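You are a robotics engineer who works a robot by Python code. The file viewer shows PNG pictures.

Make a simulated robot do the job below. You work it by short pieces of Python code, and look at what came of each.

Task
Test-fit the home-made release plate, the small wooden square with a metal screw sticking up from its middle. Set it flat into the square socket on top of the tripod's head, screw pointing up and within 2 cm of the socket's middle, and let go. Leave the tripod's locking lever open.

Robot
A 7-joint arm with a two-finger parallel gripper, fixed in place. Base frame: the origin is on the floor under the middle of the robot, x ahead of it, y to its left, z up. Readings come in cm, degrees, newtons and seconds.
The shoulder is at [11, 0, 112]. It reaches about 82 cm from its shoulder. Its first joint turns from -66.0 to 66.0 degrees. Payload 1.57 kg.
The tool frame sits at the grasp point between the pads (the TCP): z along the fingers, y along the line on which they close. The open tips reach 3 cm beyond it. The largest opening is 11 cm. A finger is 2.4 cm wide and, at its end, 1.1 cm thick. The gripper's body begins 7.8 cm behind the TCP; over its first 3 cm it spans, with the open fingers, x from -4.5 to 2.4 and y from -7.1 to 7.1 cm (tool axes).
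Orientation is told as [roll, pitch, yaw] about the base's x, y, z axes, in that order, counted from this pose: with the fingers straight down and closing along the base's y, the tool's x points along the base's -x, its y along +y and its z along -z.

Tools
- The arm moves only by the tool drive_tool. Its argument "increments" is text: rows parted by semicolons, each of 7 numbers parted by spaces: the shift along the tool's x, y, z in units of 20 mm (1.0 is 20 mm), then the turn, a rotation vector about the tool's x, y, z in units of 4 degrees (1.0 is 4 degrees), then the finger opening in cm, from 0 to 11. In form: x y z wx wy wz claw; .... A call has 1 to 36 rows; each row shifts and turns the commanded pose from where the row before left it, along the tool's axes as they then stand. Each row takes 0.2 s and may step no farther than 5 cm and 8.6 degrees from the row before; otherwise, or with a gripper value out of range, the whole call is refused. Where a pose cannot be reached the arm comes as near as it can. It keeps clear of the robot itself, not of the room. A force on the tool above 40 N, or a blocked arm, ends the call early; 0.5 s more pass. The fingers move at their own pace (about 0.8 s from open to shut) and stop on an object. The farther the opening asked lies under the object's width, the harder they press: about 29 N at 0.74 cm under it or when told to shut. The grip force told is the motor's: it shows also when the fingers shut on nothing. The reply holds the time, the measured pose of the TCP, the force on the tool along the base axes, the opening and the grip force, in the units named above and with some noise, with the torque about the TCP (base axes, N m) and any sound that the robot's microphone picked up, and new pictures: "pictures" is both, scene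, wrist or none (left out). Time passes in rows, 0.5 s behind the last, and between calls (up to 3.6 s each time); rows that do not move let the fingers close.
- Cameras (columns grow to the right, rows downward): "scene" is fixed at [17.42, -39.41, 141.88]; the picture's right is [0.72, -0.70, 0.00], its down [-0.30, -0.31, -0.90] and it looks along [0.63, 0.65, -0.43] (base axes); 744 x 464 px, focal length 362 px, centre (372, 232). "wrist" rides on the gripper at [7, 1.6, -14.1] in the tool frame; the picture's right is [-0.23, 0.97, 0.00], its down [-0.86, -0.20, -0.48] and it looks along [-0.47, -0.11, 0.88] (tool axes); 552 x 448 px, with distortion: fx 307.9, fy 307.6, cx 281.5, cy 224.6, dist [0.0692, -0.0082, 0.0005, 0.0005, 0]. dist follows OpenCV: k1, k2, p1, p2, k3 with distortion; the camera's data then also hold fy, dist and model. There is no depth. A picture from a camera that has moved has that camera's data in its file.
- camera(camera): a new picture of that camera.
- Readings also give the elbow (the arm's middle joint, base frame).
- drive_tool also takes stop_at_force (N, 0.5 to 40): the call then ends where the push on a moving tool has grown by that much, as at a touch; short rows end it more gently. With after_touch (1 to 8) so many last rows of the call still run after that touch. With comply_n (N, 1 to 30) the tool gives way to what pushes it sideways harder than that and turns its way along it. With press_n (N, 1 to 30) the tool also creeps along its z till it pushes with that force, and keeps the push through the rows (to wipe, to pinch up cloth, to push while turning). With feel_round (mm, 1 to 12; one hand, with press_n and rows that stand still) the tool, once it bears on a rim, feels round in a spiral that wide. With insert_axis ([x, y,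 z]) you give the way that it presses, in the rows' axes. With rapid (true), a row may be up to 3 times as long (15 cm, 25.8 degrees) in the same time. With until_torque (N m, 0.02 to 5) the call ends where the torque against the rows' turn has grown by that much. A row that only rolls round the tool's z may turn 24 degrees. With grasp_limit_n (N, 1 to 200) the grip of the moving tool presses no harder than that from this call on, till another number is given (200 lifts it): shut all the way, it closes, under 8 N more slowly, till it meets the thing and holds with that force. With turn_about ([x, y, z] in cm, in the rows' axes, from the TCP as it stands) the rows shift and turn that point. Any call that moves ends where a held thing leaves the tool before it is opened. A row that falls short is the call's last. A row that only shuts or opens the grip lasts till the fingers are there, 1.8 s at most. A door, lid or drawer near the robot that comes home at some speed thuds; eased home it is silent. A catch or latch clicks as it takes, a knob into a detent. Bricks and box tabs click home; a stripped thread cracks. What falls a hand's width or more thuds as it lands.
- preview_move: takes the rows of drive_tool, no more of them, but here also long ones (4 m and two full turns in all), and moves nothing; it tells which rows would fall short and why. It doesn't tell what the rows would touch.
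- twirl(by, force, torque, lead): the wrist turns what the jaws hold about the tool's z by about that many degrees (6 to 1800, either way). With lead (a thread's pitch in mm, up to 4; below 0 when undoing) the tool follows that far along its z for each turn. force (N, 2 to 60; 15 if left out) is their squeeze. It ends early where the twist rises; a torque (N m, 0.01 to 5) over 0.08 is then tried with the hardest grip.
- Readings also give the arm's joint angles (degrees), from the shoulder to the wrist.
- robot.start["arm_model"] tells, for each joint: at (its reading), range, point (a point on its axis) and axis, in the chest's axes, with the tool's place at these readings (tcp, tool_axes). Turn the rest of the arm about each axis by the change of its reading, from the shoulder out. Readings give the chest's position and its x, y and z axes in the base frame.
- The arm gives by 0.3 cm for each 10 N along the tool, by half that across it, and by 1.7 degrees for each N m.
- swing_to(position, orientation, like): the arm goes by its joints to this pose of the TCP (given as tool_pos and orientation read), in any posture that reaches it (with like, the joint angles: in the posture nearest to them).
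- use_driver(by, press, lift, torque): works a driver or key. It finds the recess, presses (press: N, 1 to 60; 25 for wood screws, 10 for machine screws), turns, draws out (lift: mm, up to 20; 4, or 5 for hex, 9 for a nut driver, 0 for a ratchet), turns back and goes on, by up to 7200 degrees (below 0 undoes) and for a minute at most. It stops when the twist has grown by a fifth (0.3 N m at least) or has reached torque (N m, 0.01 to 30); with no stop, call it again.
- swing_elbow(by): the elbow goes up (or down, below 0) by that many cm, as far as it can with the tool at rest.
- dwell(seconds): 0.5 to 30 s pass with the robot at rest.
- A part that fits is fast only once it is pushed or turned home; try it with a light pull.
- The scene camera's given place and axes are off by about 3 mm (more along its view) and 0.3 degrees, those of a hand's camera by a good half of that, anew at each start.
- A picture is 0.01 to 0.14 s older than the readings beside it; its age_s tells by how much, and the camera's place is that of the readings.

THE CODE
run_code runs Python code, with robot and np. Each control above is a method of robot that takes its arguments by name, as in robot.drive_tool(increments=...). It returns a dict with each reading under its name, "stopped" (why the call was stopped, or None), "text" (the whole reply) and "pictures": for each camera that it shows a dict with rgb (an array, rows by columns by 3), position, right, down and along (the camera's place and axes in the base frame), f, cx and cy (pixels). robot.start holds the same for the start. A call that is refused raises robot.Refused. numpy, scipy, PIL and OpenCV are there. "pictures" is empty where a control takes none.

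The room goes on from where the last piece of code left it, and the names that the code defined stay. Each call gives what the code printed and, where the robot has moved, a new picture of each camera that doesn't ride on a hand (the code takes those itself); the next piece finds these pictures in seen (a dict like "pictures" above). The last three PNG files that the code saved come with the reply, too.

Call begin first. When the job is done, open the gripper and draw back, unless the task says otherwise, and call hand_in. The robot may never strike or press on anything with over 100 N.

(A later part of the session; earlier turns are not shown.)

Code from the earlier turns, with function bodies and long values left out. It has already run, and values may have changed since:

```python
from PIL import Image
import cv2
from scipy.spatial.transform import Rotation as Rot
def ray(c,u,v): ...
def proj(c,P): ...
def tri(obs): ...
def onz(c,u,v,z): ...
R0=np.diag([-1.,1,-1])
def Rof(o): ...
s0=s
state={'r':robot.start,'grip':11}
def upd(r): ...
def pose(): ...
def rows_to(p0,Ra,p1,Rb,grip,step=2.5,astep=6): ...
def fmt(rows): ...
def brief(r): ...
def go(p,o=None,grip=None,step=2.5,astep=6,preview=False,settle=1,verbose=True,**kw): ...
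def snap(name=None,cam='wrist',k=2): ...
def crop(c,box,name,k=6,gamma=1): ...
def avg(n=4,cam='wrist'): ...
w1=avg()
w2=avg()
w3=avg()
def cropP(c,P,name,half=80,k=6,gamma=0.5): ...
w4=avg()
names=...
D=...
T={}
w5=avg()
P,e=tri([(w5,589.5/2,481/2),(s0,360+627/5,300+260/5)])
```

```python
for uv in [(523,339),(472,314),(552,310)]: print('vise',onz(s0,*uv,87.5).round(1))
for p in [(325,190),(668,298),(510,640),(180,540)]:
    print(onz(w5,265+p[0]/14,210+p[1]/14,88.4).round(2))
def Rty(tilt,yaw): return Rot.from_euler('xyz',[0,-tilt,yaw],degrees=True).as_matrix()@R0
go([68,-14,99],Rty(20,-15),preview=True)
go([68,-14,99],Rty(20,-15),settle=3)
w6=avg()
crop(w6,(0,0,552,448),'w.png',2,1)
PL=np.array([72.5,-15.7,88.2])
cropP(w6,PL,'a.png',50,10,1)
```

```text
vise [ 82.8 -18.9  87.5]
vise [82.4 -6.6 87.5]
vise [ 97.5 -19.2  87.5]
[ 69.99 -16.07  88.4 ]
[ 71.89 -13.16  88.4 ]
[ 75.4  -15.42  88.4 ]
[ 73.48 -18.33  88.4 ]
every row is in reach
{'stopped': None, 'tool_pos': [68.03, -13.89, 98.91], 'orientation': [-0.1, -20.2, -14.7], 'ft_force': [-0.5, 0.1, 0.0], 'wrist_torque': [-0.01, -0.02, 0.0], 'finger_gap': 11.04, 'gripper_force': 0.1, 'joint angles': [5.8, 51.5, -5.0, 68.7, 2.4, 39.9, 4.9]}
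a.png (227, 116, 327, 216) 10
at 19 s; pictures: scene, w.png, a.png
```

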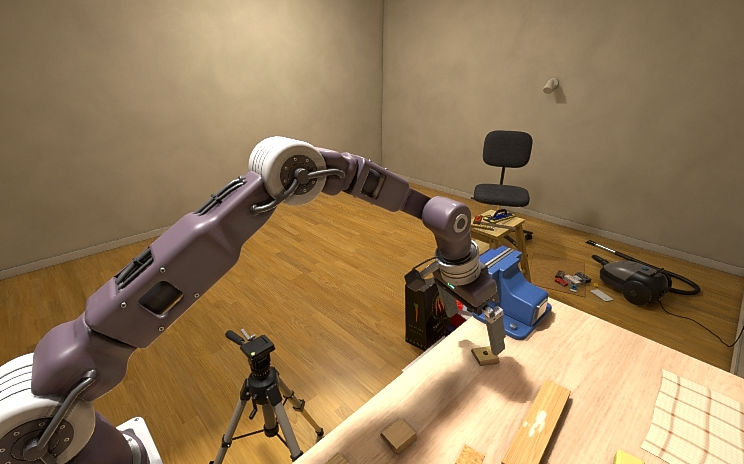

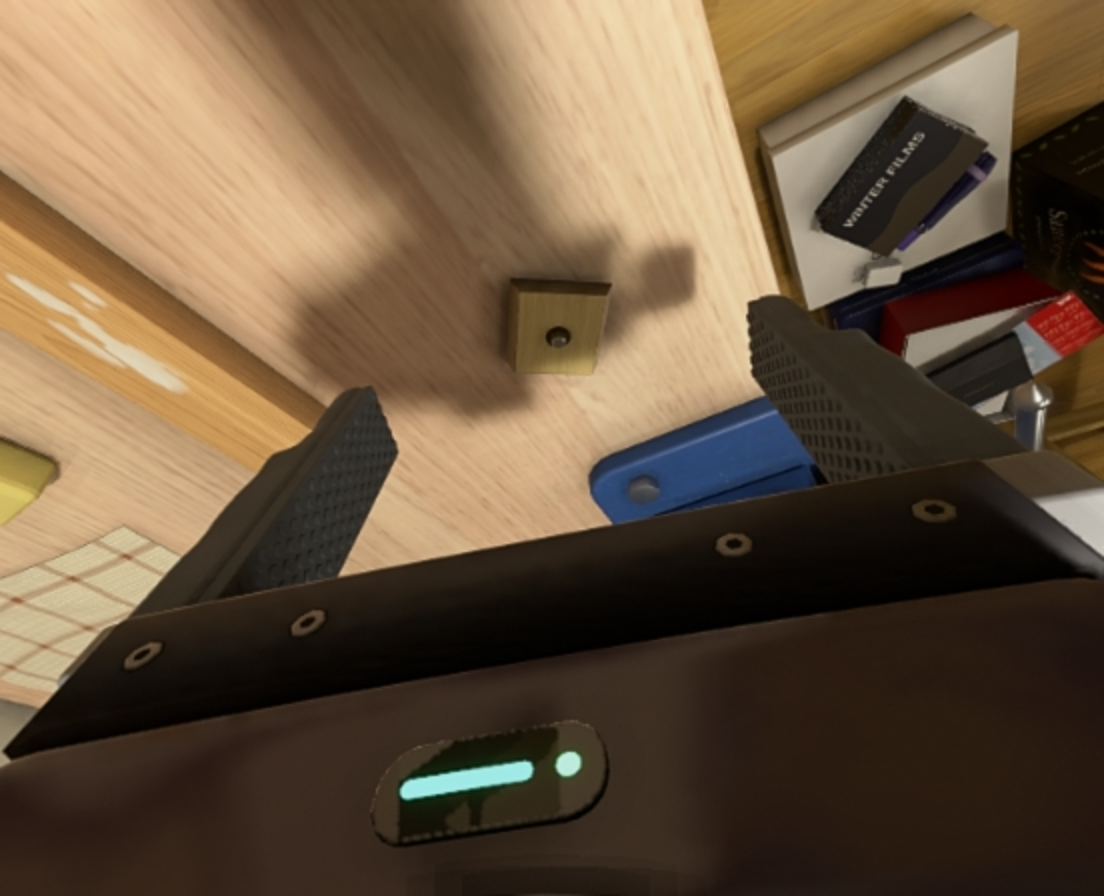

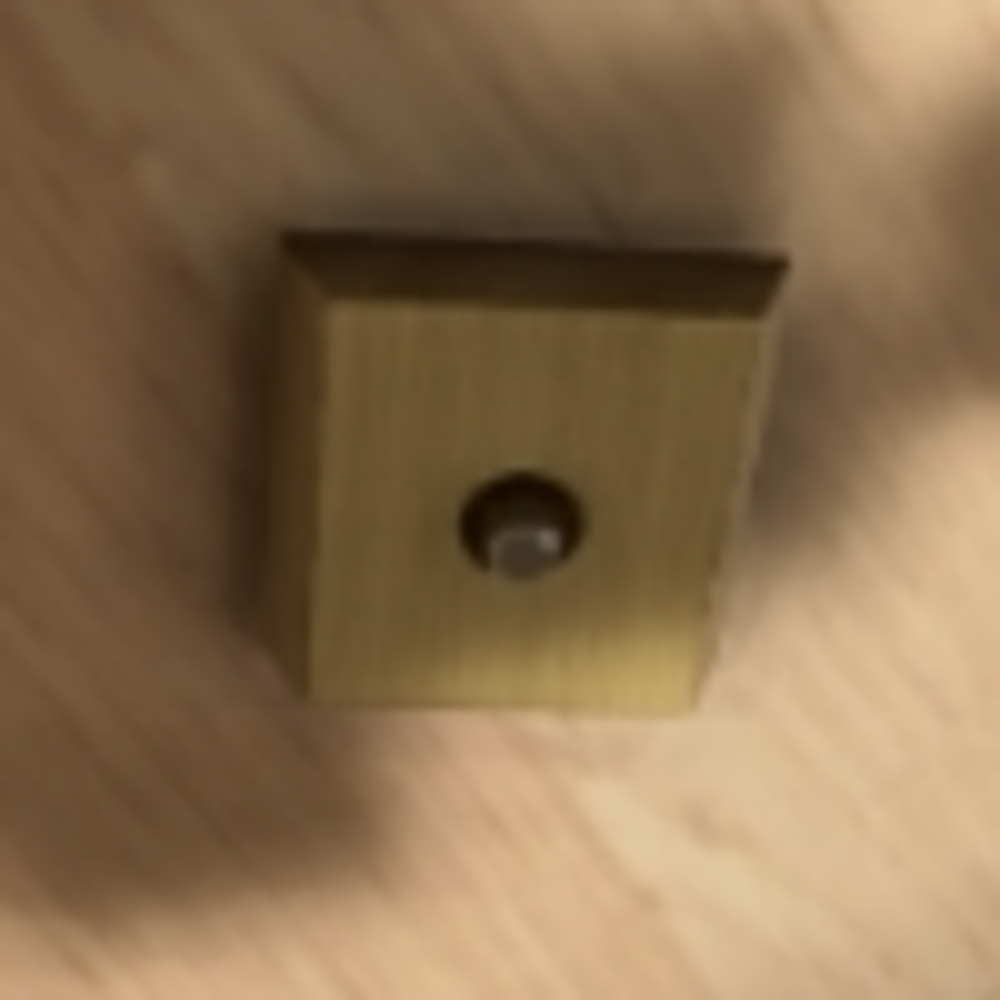

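```python
def Rlean(tilt,dirdeg,yaw):
    ax=np.array([np.sin(np.radians(dirdeg)),-np.cos(np.radians(dirdeg)),0])
    return Rot.from_rotvec(ax*np.radians(tilt)).as_matrix()@Rot.from_euler('z',yaw,degrees=True).as_matrix()@R0
print(np.abs(Rlean(20,-15,-15)-Rty(20,-15)).max())
Ra=Rlean(35,-32.7,-32.7)
go([69,-13.5,94.5],Ra,preview=True)
go([69,-13.5,94.5],Ra,settle=3)
w7=avg()
cropP(w7,PL,'a.png',50,10,0.8)
go([68,-15,98],Rlean(20,-15,-15))
Rb=Rlean(20,-5,50)
go([70,-16,97.5],Rb,preview=True)
go([70,-16,97.5],Rb,settle=3)
w8=avg()
cropP(w8,PL,'b.png',50,10,0.8)
```

```text
1.1102230246251565e-16
every row is in reach
{'stopped': None, 'tool_pos': [68.99, -13.66, 94.59], 'orientation': [0.0, -35.1, -32.6], 'ft_force': [-0.1, 0.6, 1.1], 'wrist_torque': [0.02, 0.01, -0.01], 'finger_gap': 11.04, 'gripper_force': 0.1, 'joint angles': [-12.0, 57.7, -26.0, 83.3, 9.5, 12.2, 27.1]}
a.png (234, 114, 334, 214) 10
{'stopped': None, 'tool_pos': [68.03, -14.96, 97.98], 'orientation': [-0.1, -19.9, -15.3], 'ft_force': [-0.2, -0.1, -0.1], 'wrist_torque': [-0.02, 0.01, -0.01], 'finger_gap': 11.04, 'gripper_force': 0.0, 'joint angles': [7.7, 52.8, -3.5, 67.8, 1.0, 39.7, 5.4]}
every row is in reach
{'stopped': None, 'tool_pos': [70.2, -16.03, 97.51], 'orientation': [-16.6, -11.3, 51.9], 'ft_force': [0.6, 0.2, 0.4], 'wrist_torque': [0.01, 0.0, 0.03], 'finger_gap': 11.04, 'gripper_force': 0.1, 'joint angles': [19.1, 56.9, 16.9, 61.4, -16.9, 43.8, -52.1]}
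b.png (242, 105, 342, 205) 10
at 25 s; pictures: scene, a.png, b.png
```

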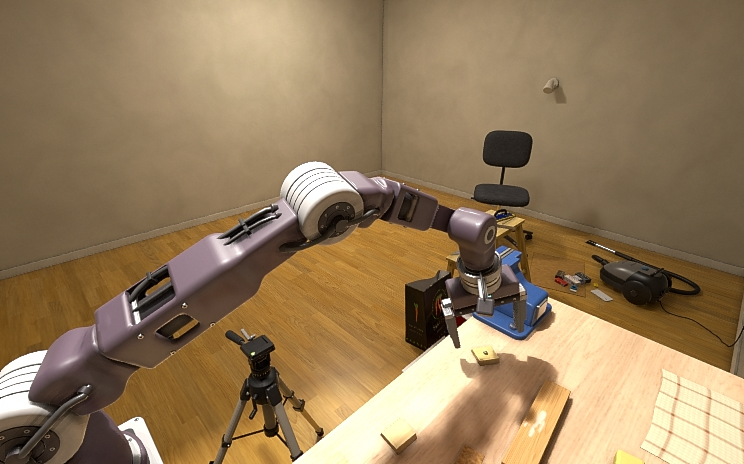

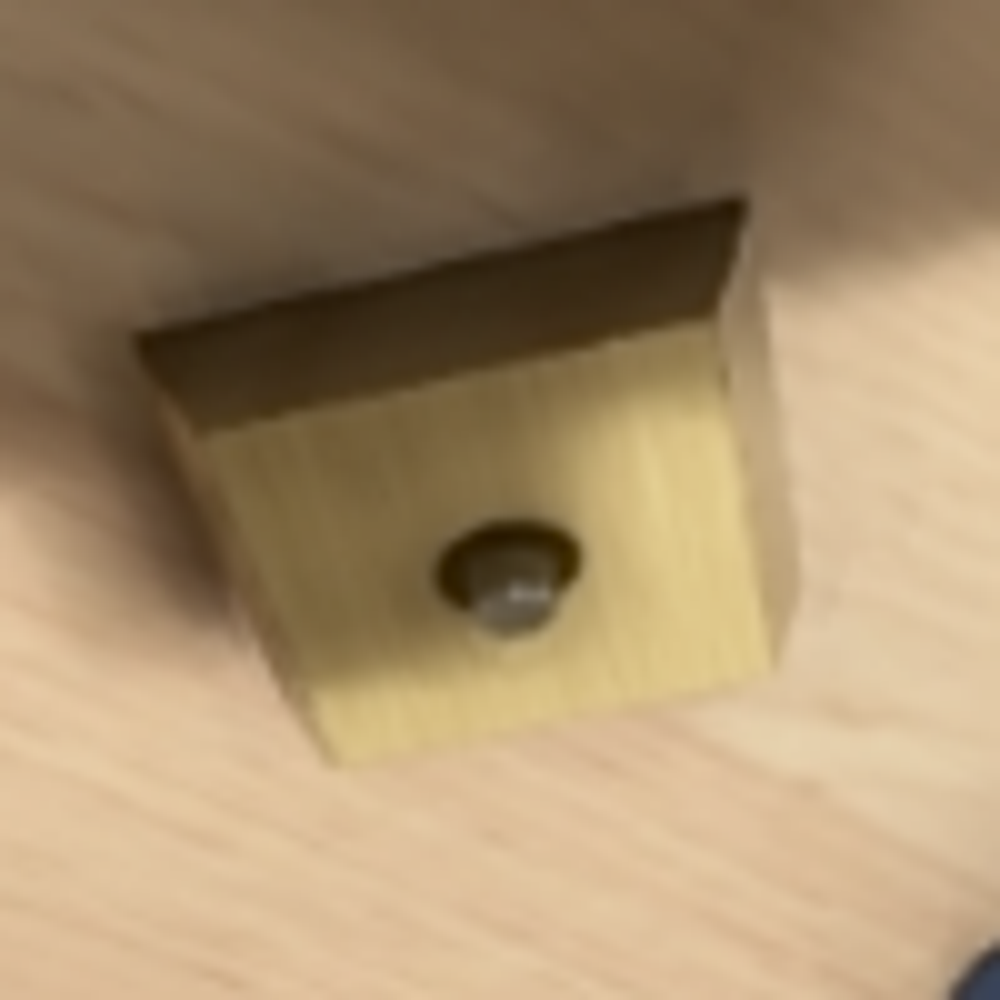

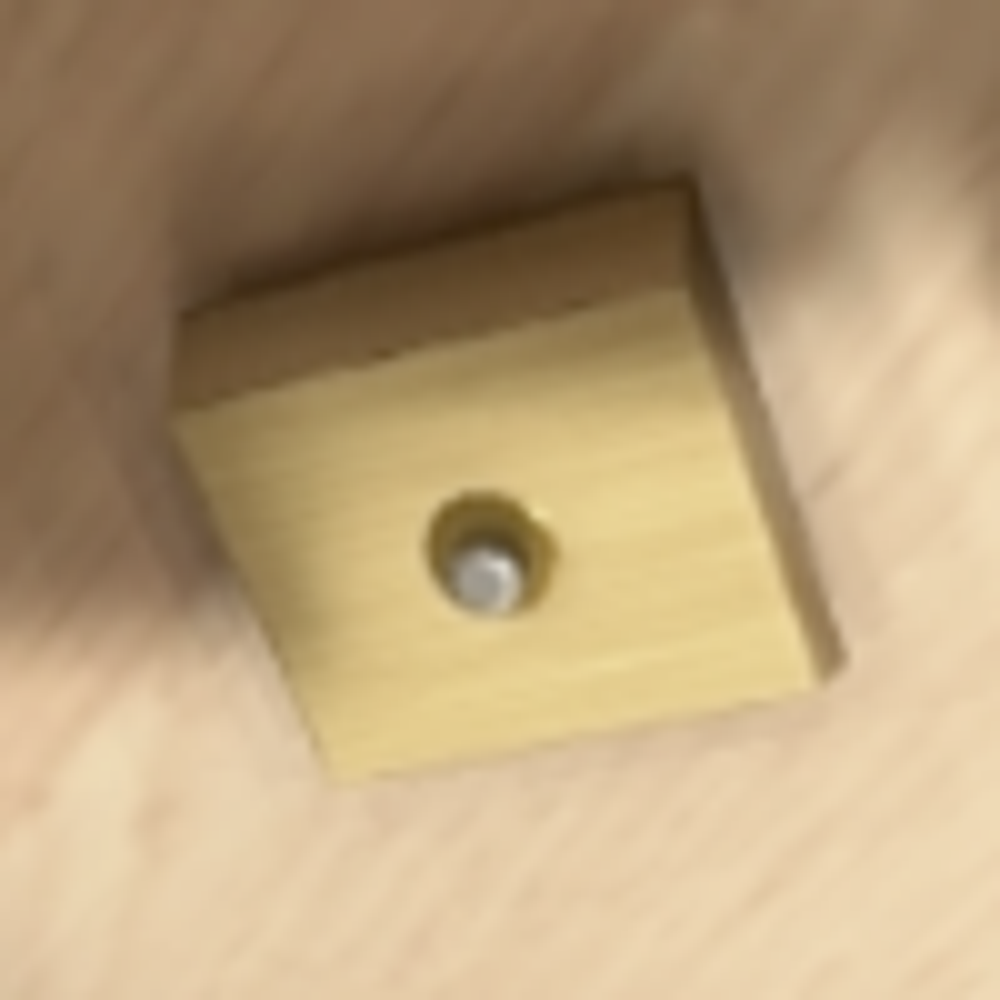

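```python
from scipy.optimize import least_squares
O=[(w5,(265,210),14,dict(A=(325,190),B=(668,298),C=(510,640),D=(180,540),a=(288,130),b=(692,265),d=(138,490),S=(415,436))),
(w6,(227,116),10,dict(A=(328,300),B=(765,318),C=(693,712),D=(305,700),a=(278,232),b=(792,255),d=(265,640),S=(523,550))),
(w7,(234,114),10,dict(A=(195,438),B=(715,315),C=(775,672),D=(335,772),a=(132,333),b=(748,197),c=(800,590),S=(512,600))),
(w8,(242,105),10,dict(A=(688,285),D=(172,420),B=(820,685),C=(335,783),a=(695,180),d=(178,315),b=(850,655),S=(487,582)))]
for n in 'ABCDabdS':
    obs=[(c,b[0]+p[n][0]/k,b[1]+p[n][1]/k) for c,b,k,p in O if n in p]
    P,e=tri(obs);print(n,P.round(2),e)
def plate_local(t,Lt,Lb,Wt,Wb,hs):
    return dict(A=(-Lt/2,-Wt/2,t),B=(-Lt/2,Wt/2,t),C=(Lt/2,Wt/2,t),D=(Lt/2,-Wt/2,t),a=(-Lb/2,-Wb/2,0),b=(-Lb/2,Wb/2,0),c=(Lb/2,Wb/2,0),d=(Lb/2,-Wb/2,0),S=(0,0,t+hs))
def res(x):
    M=plate_local(*x[4:10]);R=Rot.from_euler('z',x[3],degrees=True).as_matrix();out=[]
    for j,(c,b,k,p) in enumerate(O):
        off=x[10+2*j:12+2*j]
        for n,uv in p.items():
            out+=list(proj(c,x[:3]+R@M[n])[0]+off-(np.array(b)+np.array(uv)/k))
        out+=list(off*0.3)
    return out
f=least_squares(res,[72.6,-15.7,87.5,-33,1,4.2,4.2,3.5,4.2,0.5]+[0]*8);print(f.x.round(2),np.std(f.fun))
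PF=f.x.copy()
```

```text
A [ 69.74 -15.94  88.81] [0.09, 0.14, 0.05, 0.07]
B [ 71.67 -13.05  88.72] [0.11, 0.16, 0.06, 0.05]
C [ 75.17 -15.31  88.74] [0.08, 0.15, 0.06, 0.07]
D [ 73.19 -18.19  88.84] [0.07, 0.14, 0.05, 0.09]
a [ 69.55 -16.24  87.84] [0.08, 0.11, 0.05, 0.09]
b [ 71.86 -12.76  87.82] [0.13, 0.16, 0.04, 0.02]
d [ 73.29 -18.59  87.59] [0.13, 0.08, 0.08]
S [ 72.44 -15.65  89.11] [0.12, 0.11, 0.04, 0.12]
[ 72.41 -15.57  87.89 -33.04   0.87   4.16   4.26   3.46   4.16   0.34
  -1.11   0.6    0.35  -0.72  -1.02   1.18  -1.37   0.56] 0.3055275350280132
at 25 s; pictures: none, as the robot has not moved
```

```python
go([60,-15,99],[0,0,-33],grip=5.5)
go([60,-15,92.5],[0,0,-33],settle=3)
wf=avg();crop(wf,(0,0,552,448),'w.png',2,0.7)
r=go([60,-15,90.0],[0,0,-33],step=0.1,stop_at_force=3,settle=0)
print(r['text'])
brief(upd(robot.dwell(seconds=1)))
```

```text
{'stopped': None, 'tool_pos': [59.95, -14.9, 99.0], 'orientation': [0.0, 0.2, -33.0], 'ft_force': [0.4, 0.6, 0.0], 'wrist_torque': [-0.02, 0.0, -0.04], 'finger_gap': 5.55, 'gripper_force': 0.1, 'joint angles': [10.0, 51.6, -3.6, 64.0, 3.2, 64.6, 19.4]}
{'stopped': None, 'tool_pos': [59.9, -15.0, 92.34], 'orientation': [0.0, 0.2, -33.0], 'ft_force': [0.5, 1.2, -0.3], 'wrist_torque': [0.03, 0.03, 0.02], 'finger_gap': 5.55, 'gripper_force': 0.1, 'joint angles': [10.0, 57.5, -3.9, 67.8, 4.0, 55.1, 18.6]}
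{'stopped': "stopped in row 17: the force on the tool changed by as much as was asked; the commanded pose now lies on the row's line, as far along as the tool got", 'tool_pos': [60.0, -15.04, 90.95], 'orientation': [0.0, -0.3, -33.0], 'ft_force': [1.0, -0.2, -0.1], 'wrist_torque': [0.0, 0.01, 0.02], 'finger_gap': 5.55, 'gripper_force': 0.5, 'joint angles': [9.9, 58.5, -4.1, 68.7, 4.1, 52.6, 18.5]}
time: 33.5
tool_pos: [60.0, -15.04, 90.95]
orientation: [0.0, -0.3, -33.0]
ft_force: [1.0, -0.2, -0.1]
wrist_torque: [0.0, 0.01, 0.02]
finger_gap: 5.55
gripper_force: 0.5
joint angles: [9.9, 58.5, -4.1, 68.7, 4.1, 52.6, 18.5]
elbow: [40.48, -5.51, 127.06]
joints allow a turn about the tool's z of: [180.0, -230.0]
chest position: [11.06, -0.05, 111.94]
chest axes: [[1.0, 0.0, 0.0], [0.0, 1.0, 0.0], [0.0, 0.0, 1.0]]
stopped in row 17: the force on the tool changed by as much as was asked; the commanded pose now lies on the row's line, as far along as the tool got
{'stopped': None, 'tool_pos': [60.0, -15.04, 90.95], 'orientation': [0.0, -0.3, -33.0], 'ft_force': [-0.3, -0.2, -0.5], 'wrist_torque': [0.02, 0.0, 0.0], 'finger_gap': 5.55, 'gripper_force': 0.0, 'joint angles': [9.8, 58.5, -4.1, 68.8, 4.1, 52.6, 18.6]}
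at 35 s; pictures: scene, w.png
```

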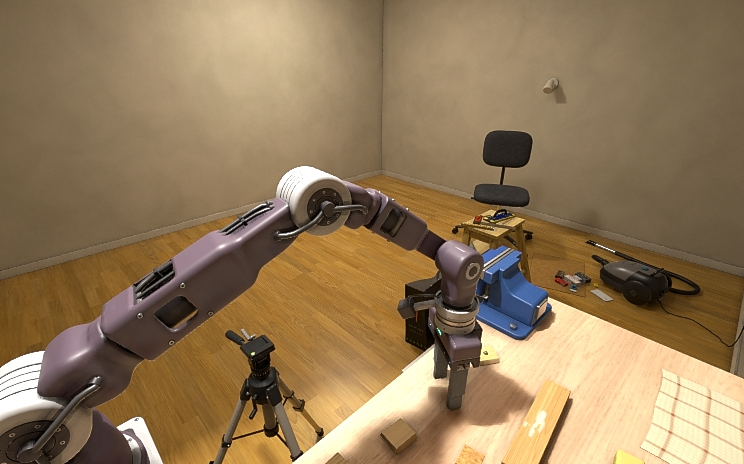

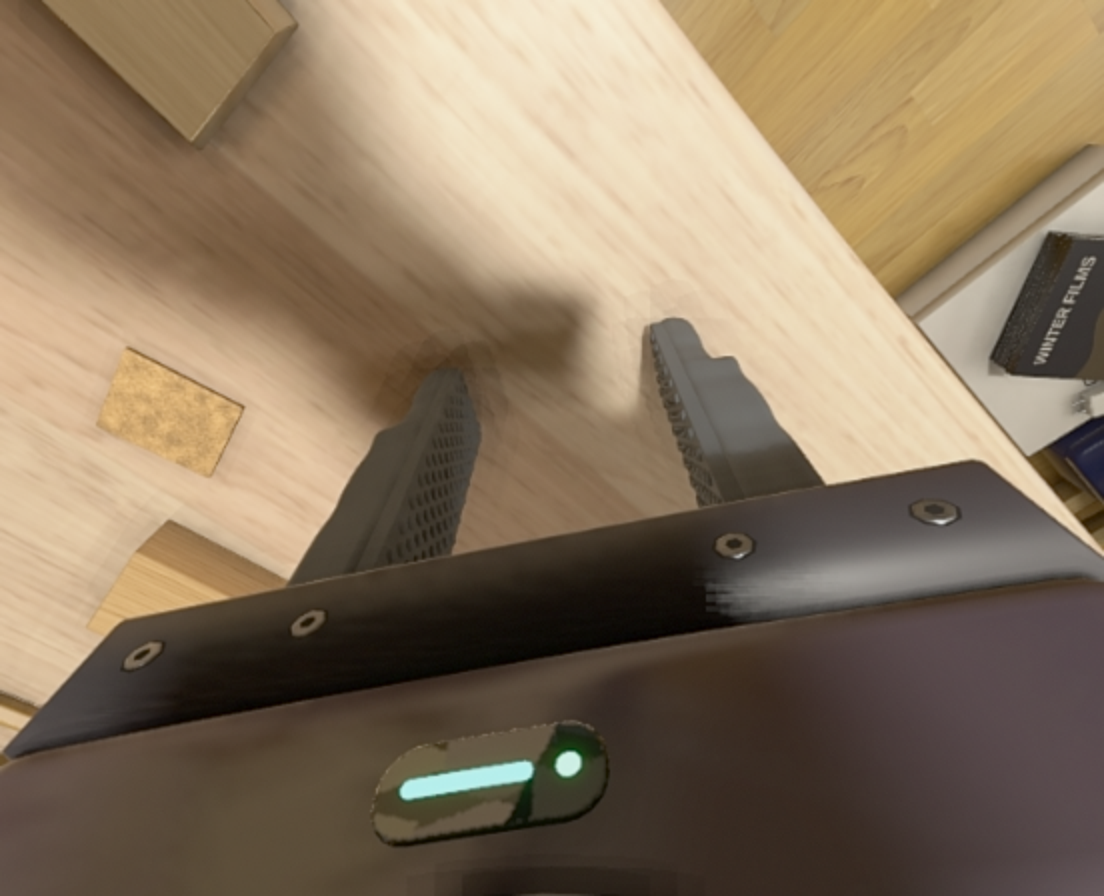

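```python
def rel(d,n=1,grip=None,settle=3,**kw):
    # base-frame shift relative to the commanded pose
    if grip is None: grip=state['grip']
    state['grip']=grip
    R=pose()[1];row=list(R.T@np.array(d,float)/n/2)+[0,0,0,grip]
    r=upd(robot.drive_tool(increments=fmt([row]*n+[[0]*6+[grip]]*settle),**kw))
    return r
def short(r):
    extra=[l for l in r['text'].split('\n') if any(w in l.lower() for w in ('sound','hear','click','thud','stopped','left the'))]
    print(r['tool_pos'],r['orientation'],'F',r['ft_force'],'T',r['wrist_torque'],'gap',r['finger_gap'],r['gripper_force'],extra)
for i in range(8):
    r=rel([0,0,-0.05],settle=4);short(r)
    if r['ft_force'][2]>3.5:break
r=rel([0,0,4],n=4);short(r)
```

```text
[60.0, -15.05, 90.95] [0.1, -0.3, -33.0] F [-1.0, -0.4, 2.7] T [0.06, 0.0, -0.02] gap 5.53 0.0 []
[60.0, -15.04, 90.95] [0.1, -0.3, -33.0] F [0.0, -1.0, 2.6] T [0.07, -0.03, 0.04] gap 5.53 0.1 []
[60.0, -15.04, 90.95] [0.1, -0.3, -33.0] F [-0.3, -0.4, 2.5] T [0.09, 0.0, -0.02] gap 5.53 0.1 []
[60.0, -15.05, 90.94] [0.1, -0.2, -33.0] F [-1.5, -0.2, 4.5] T [0.09, 0.02, 0.02] gap 5.53 0.0 []
[60.0, -15.04, 94.77] [0.0, -0.3, -33.0] F [0.4, 0.2, -0.1] T [-0.02, -0.02, -0.01] gap 5.55 0.1 []
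at 40 s; pictures: scene
```

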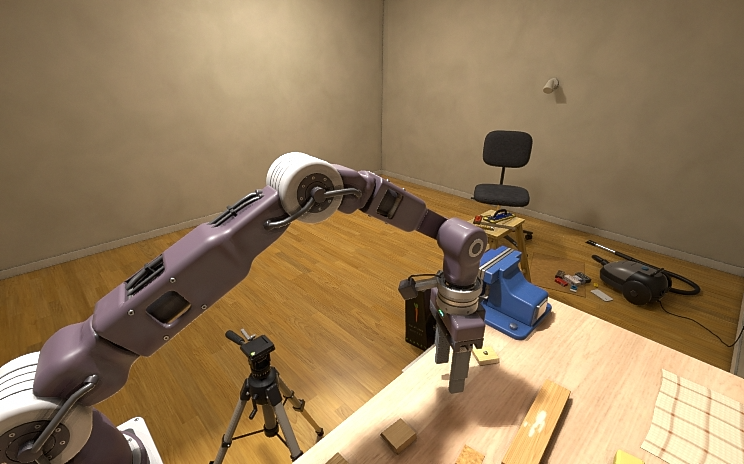

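```python
def cam_tool(c,r=None):
    # camera in the tool frame
    r=r or state['r'];p=np.array(r['tool_pos']);R=Rof(r['orientation'])
    d=dict(c);d['position']=R.T@(c['position']-p)
    for k in ('right','down','along'): d[k]=R.T@c[k]
    return d
ct=cam_tool(wf,{'tool_pos':[59.9,-15.0,92.34],'orientation':[0,0.2,-33]})
for (u,v),y in [((465,372),-2.775),((482,430),-2.775),((650,326),2.775)]:
    o,d=ray(ct,u/2,v/2);print((o+d*(y-o[1])/d[1]).round(2))
Rg=Rlean(16,-33,-33)
u33=np.array([np.cos(np.radians(-33)),np.sin(np.radians(-33)),0])
G=np.array([72.42,-15.58,0])+0.1*u33
go(G+[0,0,94.5],Rg,preview=True)
go(G+[0,0,94.5],Rg,grip=6.5,settle=3)
go(G+[0,0,93],Rg,settle=3,step=0.5)
w9=avg()
def overlay(c,polys,name,box=None,k=4,gamma=0.8):
    box=box or (0,0,c['rgb'].shape[1],c['rgb'].shape[0])
    a=(255*(c['rgb']/255.)**gamma).astype(np.uint8)
    im=np.array(Image.fromarray(a).crop(box).resize(((box[2]-box[0])*k,(box[3]-box[1])*k),Image.BICUBIC))
    for pts,col in polys:
        q=(proj(c,pts)-box[:2])*k
        cv2.polylines(im,[np.round(q*16).astype(np.int32)],True,col,1,cv2.LINE_AA,4)
    Image.fromarray(im).save(name)
def plate_polys(p,R,t=0.9):
    M=plate_local(t,4.18,4.22,3.47,4.18,0.4)
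    f=lambda s:np.array([p+R@np.array(M[n]) for n in s])
    return [(f('ABCD'),(255,0,0)),(f('abcd'),(0,255,255))]
Rz=lambda a:Rot.from_euler('z',a,degrees=True).as_matrix()
overlay(w9,plate_polys(PF[:3],Rz(PF[3])),'a.png',(170,90,400,290),5)
```

```text
[ 0.94 -2.77  3.87]
[-0.96 -2.78  3.59]
[2.13 2.78 0.74]
every row is in reach
{'stopped': None, 'tool_pos': [72.49, -15.6, 94.46], 'orientation': [-0.1, -15.9, -33.3], 'ft_force': [0.2, 0.4, -0.2], 'wrist_torque': [0.01, -0.02, 0.02], 'finger_gap': 6.55, 'gripper_force': 0.1, 'joint angles': [6.6, 71.8, -3.6, 32.3, -4.1, 61.9, 27.4]}
{'stopped': None, 'tool_pos': [72.53, -15.66, 93.04], 'orientation': [0.3, -16.0, -32.8], 'ft_force': [-0.2, 0.2, -0.1], 'wrist_torque': [0.0, 0.0, -0.01], 'finger_gap': 6.55, 'gripper_force': 0.1, 'joint angles': [6.7, 72.1, -3.8, 34.8, -3.4, 58.6, 26.7]}
at 44 s; pictures: scene, a.png
```

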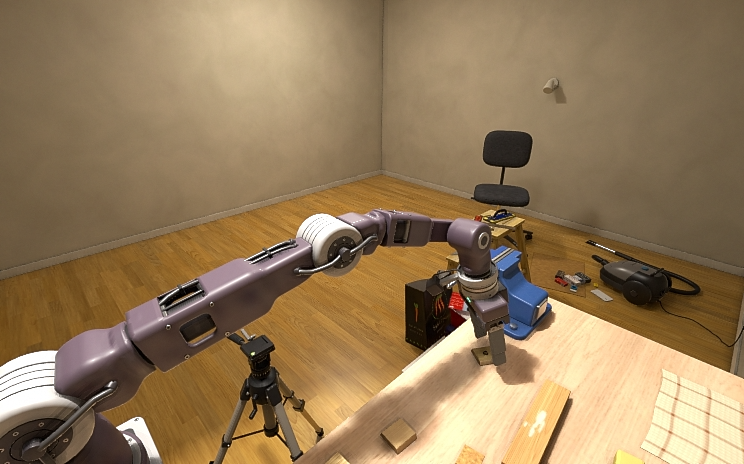

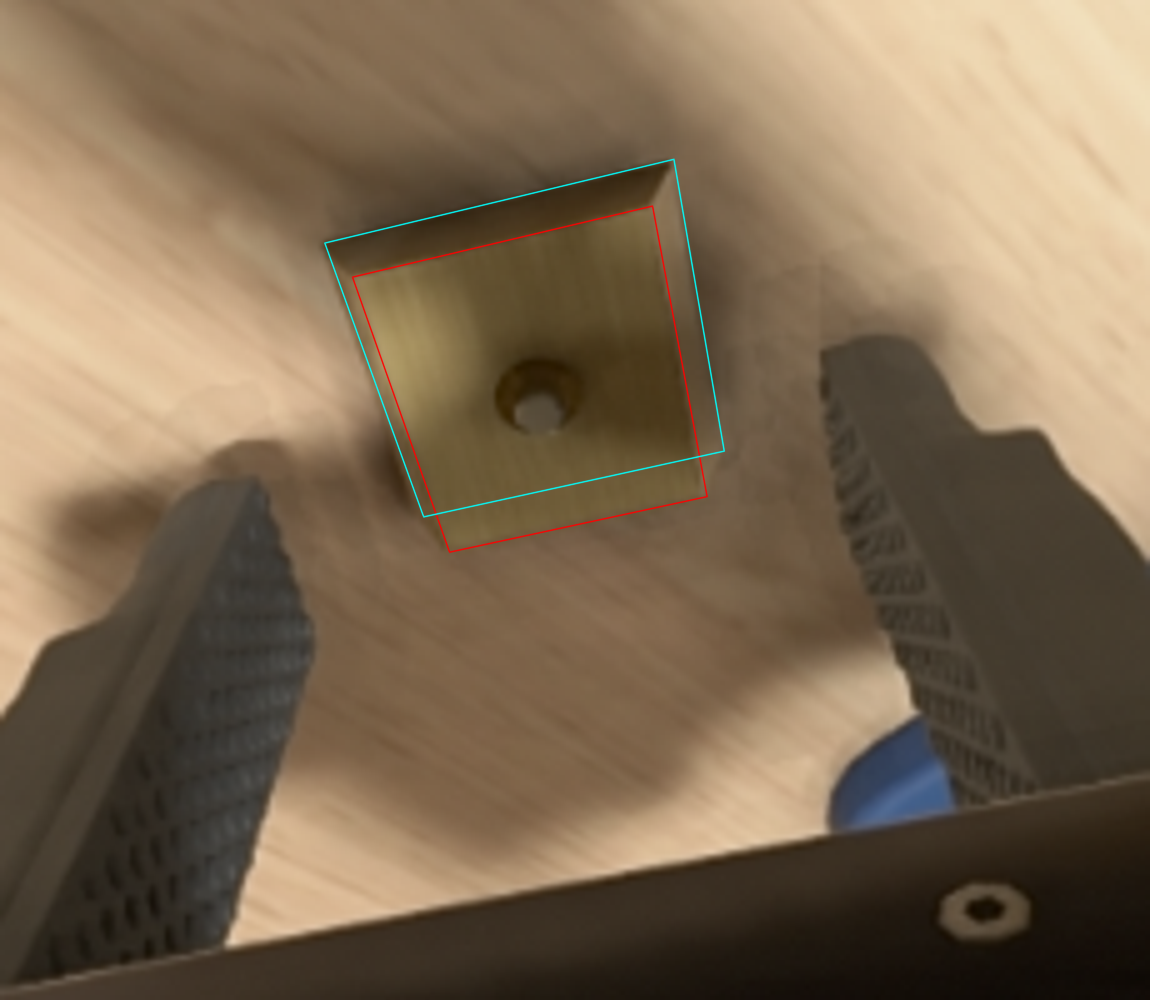

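```python
r=rel([0,0,-1.3],n=4);short(r)
r=rel([0,0,-0.9],n=12,settle=0,stop_at_force=3);short(r)
r=rel([0,0,0.1]);short(r)
r=rel([0,0,0],grip=4.8,settle=2);short(r)
r=rel([0,0,0],grip=0,settle=8,grasp_limit_n=8);short(r)
wa=avg();overlay(wa,plate_polys(PF[:3],Rz(PF[3])),'a.png',(170,90,400,290),5)
```

```text
[72.48, -15.55, 91.73] [0.3, -16.0, -32.8] F [0.0, 1.0, -0.2] T [-0.01, -0.04, 0.01] gap 6.55 0.1 []
[72.44, -15.62, 91.23] [0.3, -15.9, -32.8] F [-0.7, -0.4, 0.8] T [0.03, -0.01, 0.0] gap 6.55 0.1 ["stopped in row 12: the force on the tool changed by as much as was asked; the commanded pose now lies on the row's line, as far along as the tool got"]
[72.48, -15.66, 91.35] [0.3, -16.0, -32.8] F [1.1, -0.5, 0.3] T [-0.01, -0.04, -0.01] gap 6.55 0.1 []
[72.48, -15.66, 91.34] [0.3, -16.0, -32.8] F [-0.4, -0.1, 0.7] T [-0.04, 0.06, 0.01] gap 4.74 0.1 []
[72.49, -15.66, 91.36] [0.3, -16.0, -32.8] F [0.6, 0.2, 0.2] T [0.0, 0.02, 0.05] gap 4.12 7.6 []
at 53 s; pictures: scene, a.png
```

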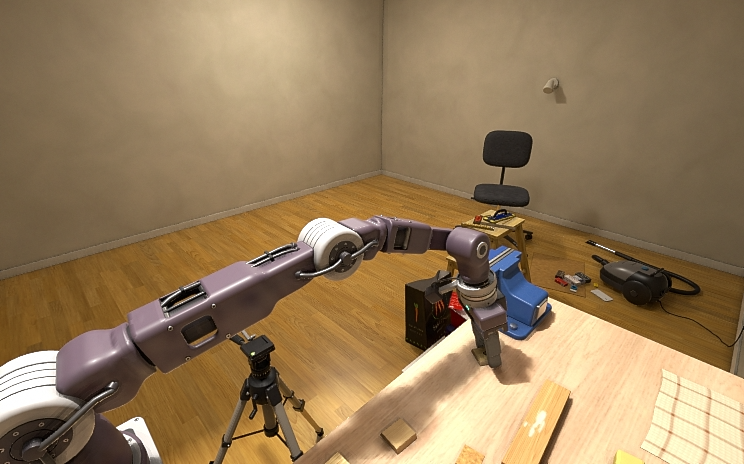

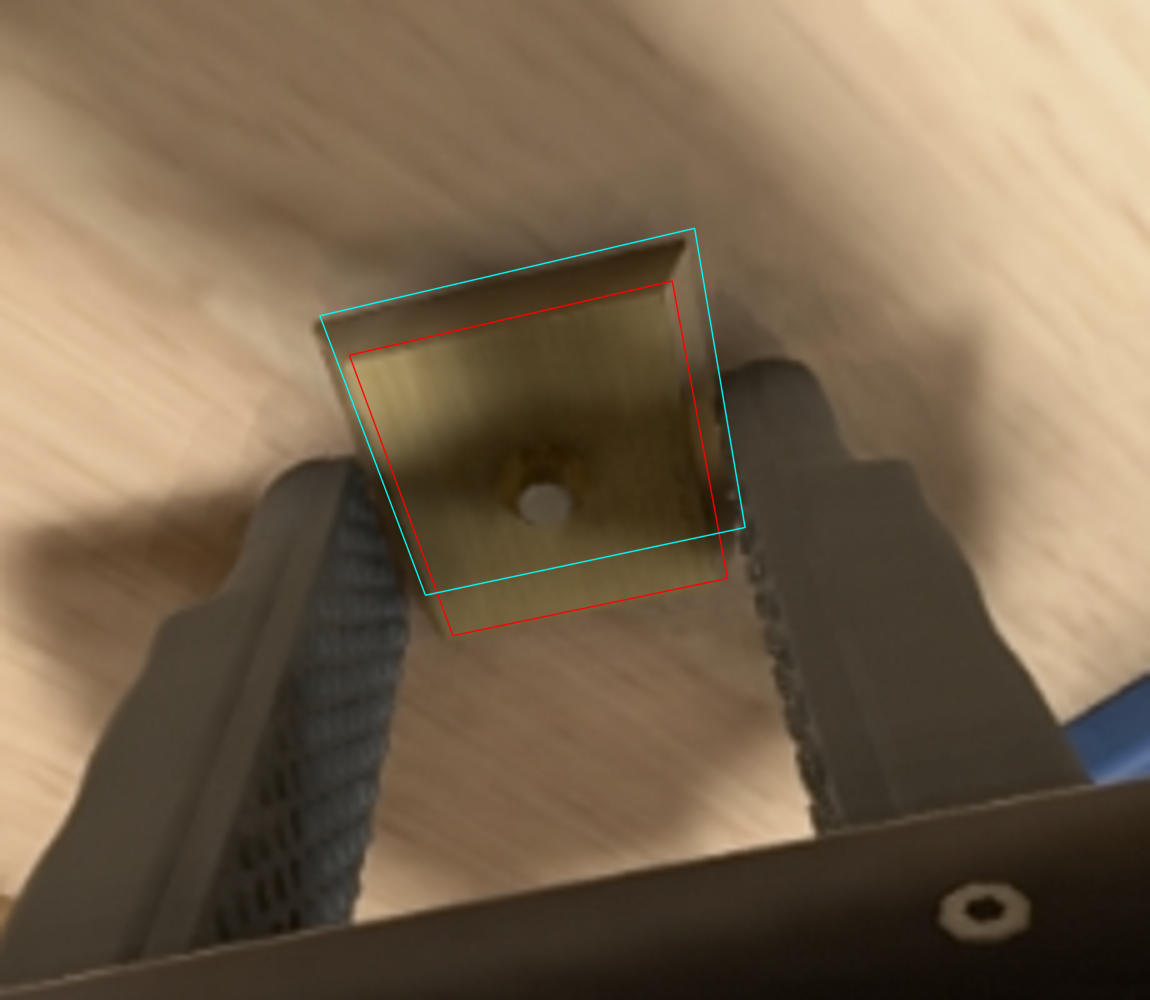

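```python
r=rel([0,0,0.7],n=4);short(r)
wb=avg();overlay(wb,plate_polys(PF[:3]+[0,0,0.7],Rz(PF[3])),'a.png',(170,90,400,290),5)
```

```text
[72.45, -15.68, 92.09] [0.3, -16.0, -32.8] F [-0.5, -0.4, 0.3] T [-0.01, 0.02, 0.02] gap 4.12 7.3 []
at 54 s; pictures: scene, a.png
```

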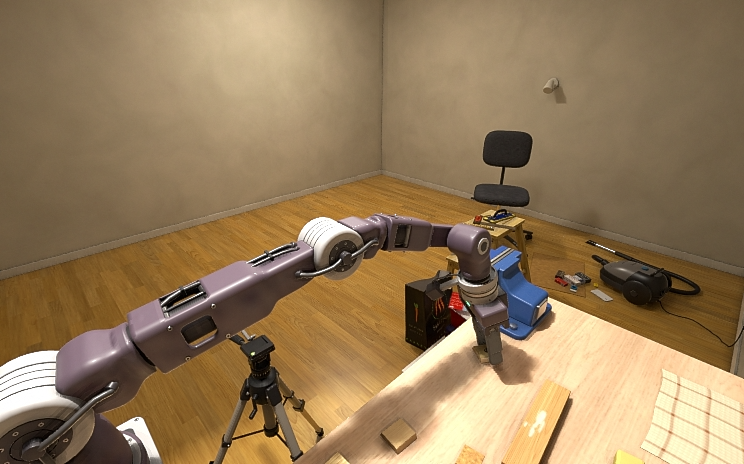

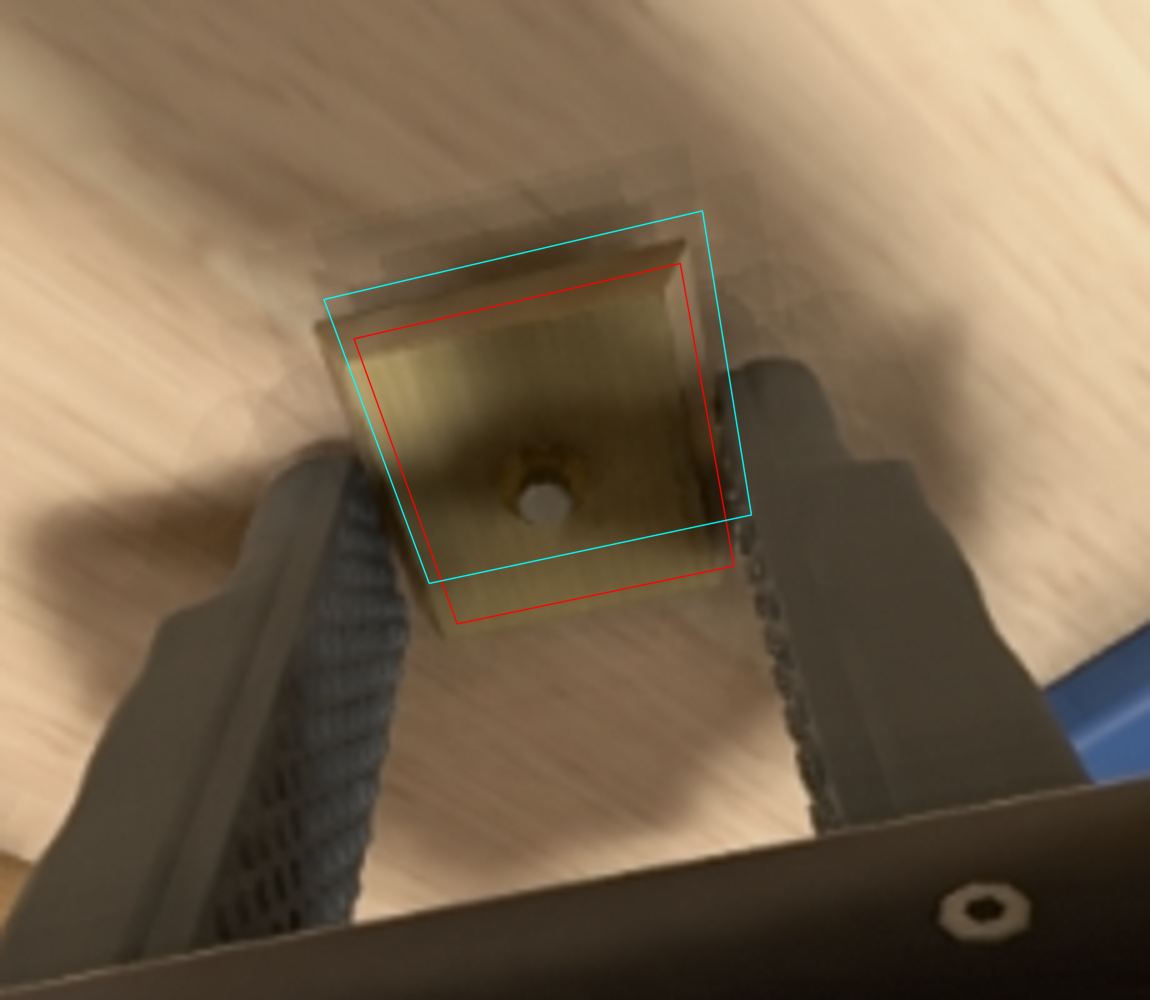

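```python
def camchk():
    r=upd(robot.dwell(seconds=0.5));c=snap();d=cam_tool(c,r);print(r['tool_pos'],r['orientation'],c['position'],d['position'].round(2),d['along'].round(4),d['right'].round(4))
print(wa['position'],wb['position'],wa['along'],wb['along'])
camchk();camchk()
r=rel([-12.5,0.6,0.2],n=20);short(r)
camchk()
r=rel([0,0,-0.5],n=4);short(r)
r=rel([0,0,-0.8],n=16,settle=0,stop_at_force=2.5);short(r)
r=rel([0,0,0]);short(r)
wc=avg();crop(wc,(170,90,400,290),'a.png',5,0.8)
```

```text
[ 64.34  -8.64 102.97] [ 64.39  -8.85 103.64] [ 0.5226 -0.4614 -0.717 ] [ 0.5251 -0.4603 -0.7158]
[72.45, -15.68, 92.08] [0.3, -16.0, -32.8] [ 64.39  -8.85 103.63] [  6.89   1.45 -13.98] [-0.4666 -0.1071  0.878 ] [-0.2267  0.9739 -0.0018]
[72.45, -15.68, 92.09] [0.3, -16.0, -32.8] [ 64.39  -8.85 103.64] [  6.89   1.45 -13.98] [-0.4666 -0.1071  0.8779] [-0.2267  0.9739 -0.0018]
[59.97, -14.98, 92.19] [0.0, -16.1, -32.7] F [0.6, -0.9, 0.2] T [-0.02, 0.01, 0.01] gap 4.12 7.6 []
[59.97, -14.98, 92.18] [0.0, -16.1, -32.7] [ 51.74  -7.9  103.77] [  7.11   1.51 -14.12] [-0.4641 -0.1119  0.8786] [-0.2284  0.9736  0.0035]
[59.91, -15.01, 91.74] [0.0, -16.1, -32.7] F [0.1, 1.0, 0.3] T [0.0, -0.01, 0.03] gap 4.12 7.8 []
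[60.13, -15.04, 91.42] [0.0, -16.1, -32.7] F [-0.1, -0.1, 0.6] T [-0.01, 0.01, -0.02] gap 4.12 7.2 ["stopped in row 10: the force on the tool changed by as much as was asked; the commanded pose now lies on the row's line, as far along as the tool got"]
[60.14, -15.04, 91.42] [0.0, -16.1, -32.7] F [-0.1, -0.3, -0.8] T [0.0, 0.0, 0.04] gap 4.12 6.8 []
at 65 s; pictures: scene, a.png
```

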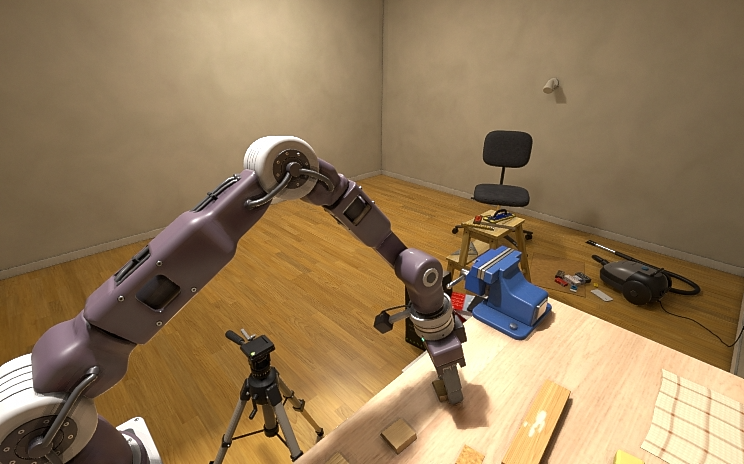

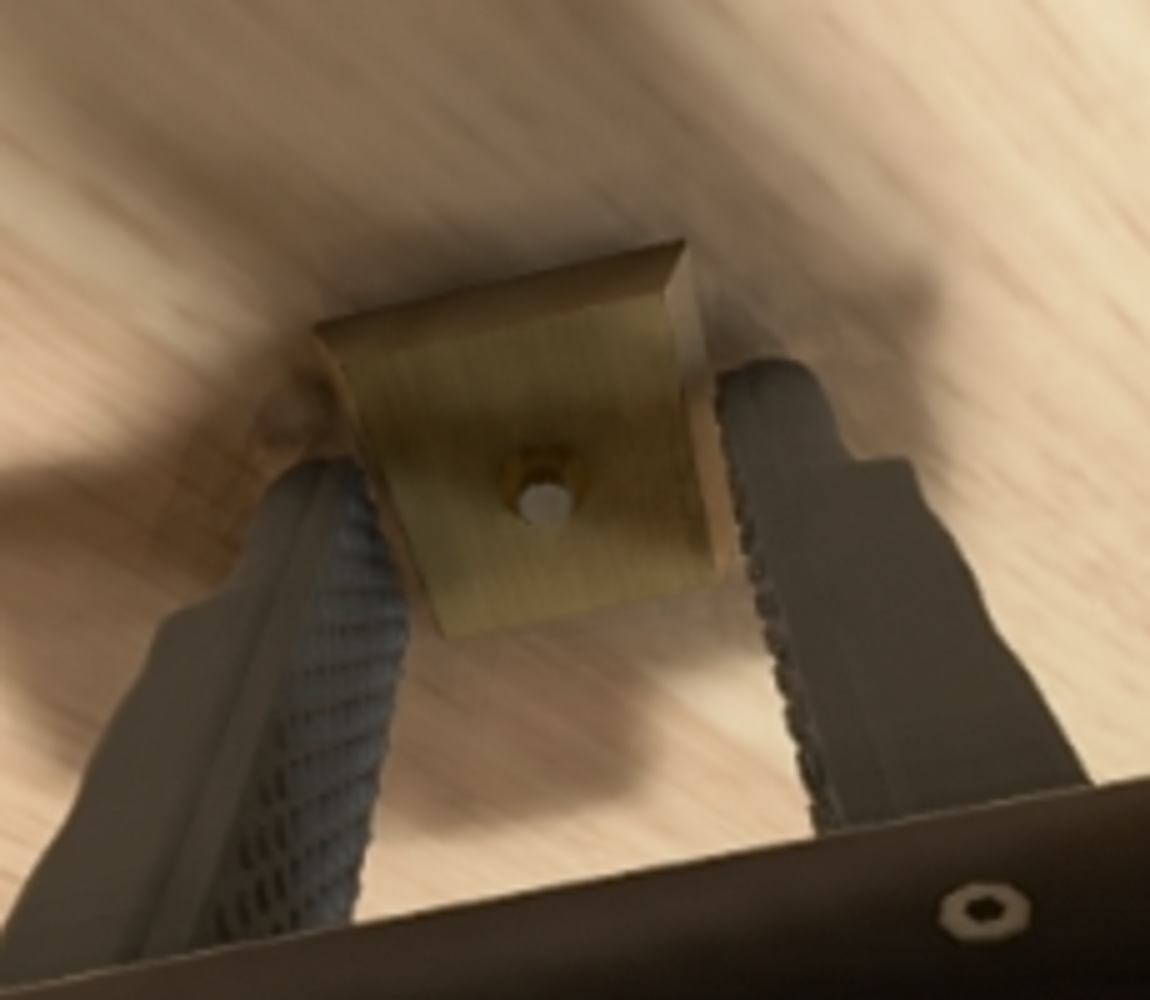

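```python
r=rel([0,0,0],grip=6.0,settle=6);short(r)
r=rel([0,0,4],n=5);short(r)
wd=avg()
go([60,-15,96],[0,0,-33])
go([60,-15,95],[0,0,-123],preview=True)
go([60,-15,95],[0,0,-123],settle=3)
we=avg()
P2=np.array([60.05,-14.97,87.95])
overlay(wd,plate_polys(P2,Rz(-33)),'a.png',(170,60,400,260),5)
overlay(we,plate_polys(P2,Rz(-33)),'b.png',(170,60,400,260),5)
```

```text
[60.14, -15.04, 91.42] [0.0, -16.1, -32.7] F [0.2, -0.6, 1.2] T [-0.02, 0.0, 0.02] gap 6.01 0.0 []
[60.05, -15.07, 95.41] [0.0, -16.1, -32.7] F [-0.6, 0.3, -0.6] T [-0.01, 0.01, 0.02] gap 6.01 0.0 []
{'stopped': None, 'tool_pos': [59.94, -15.08, 95.91], 'orientation': [0.2, 0.2, -33.1], 'ft_force': [0.0, 0.4, -0.6], 'wrist_torque': [0.03, 0.01, 0.01], 'finger_gap': 6.01, 'gripper_force': 0.1, 'joint angles': [10.2, 54.0, -3.7, 66.4, 3.7, 59.9, 18.9]}
every row is in reach
{'stopped': None, 'tool_pos': [59.95, -14.84, 95.07], 'orientation': [0.0, 0.0, -122.7], 'ft_force': [-0.1, 0.3, 0.3], 'wrist_torque': [0.03, 0.0, 0.0], 'finger_gap': 6.01, 'gripper_force': 0.1, 'joint angles': [1.5, 58.1, -23.6, 63.2, 22.5, 62.8, 97.6]}
at 74 s; pictures: scene, a.png, b.png
```

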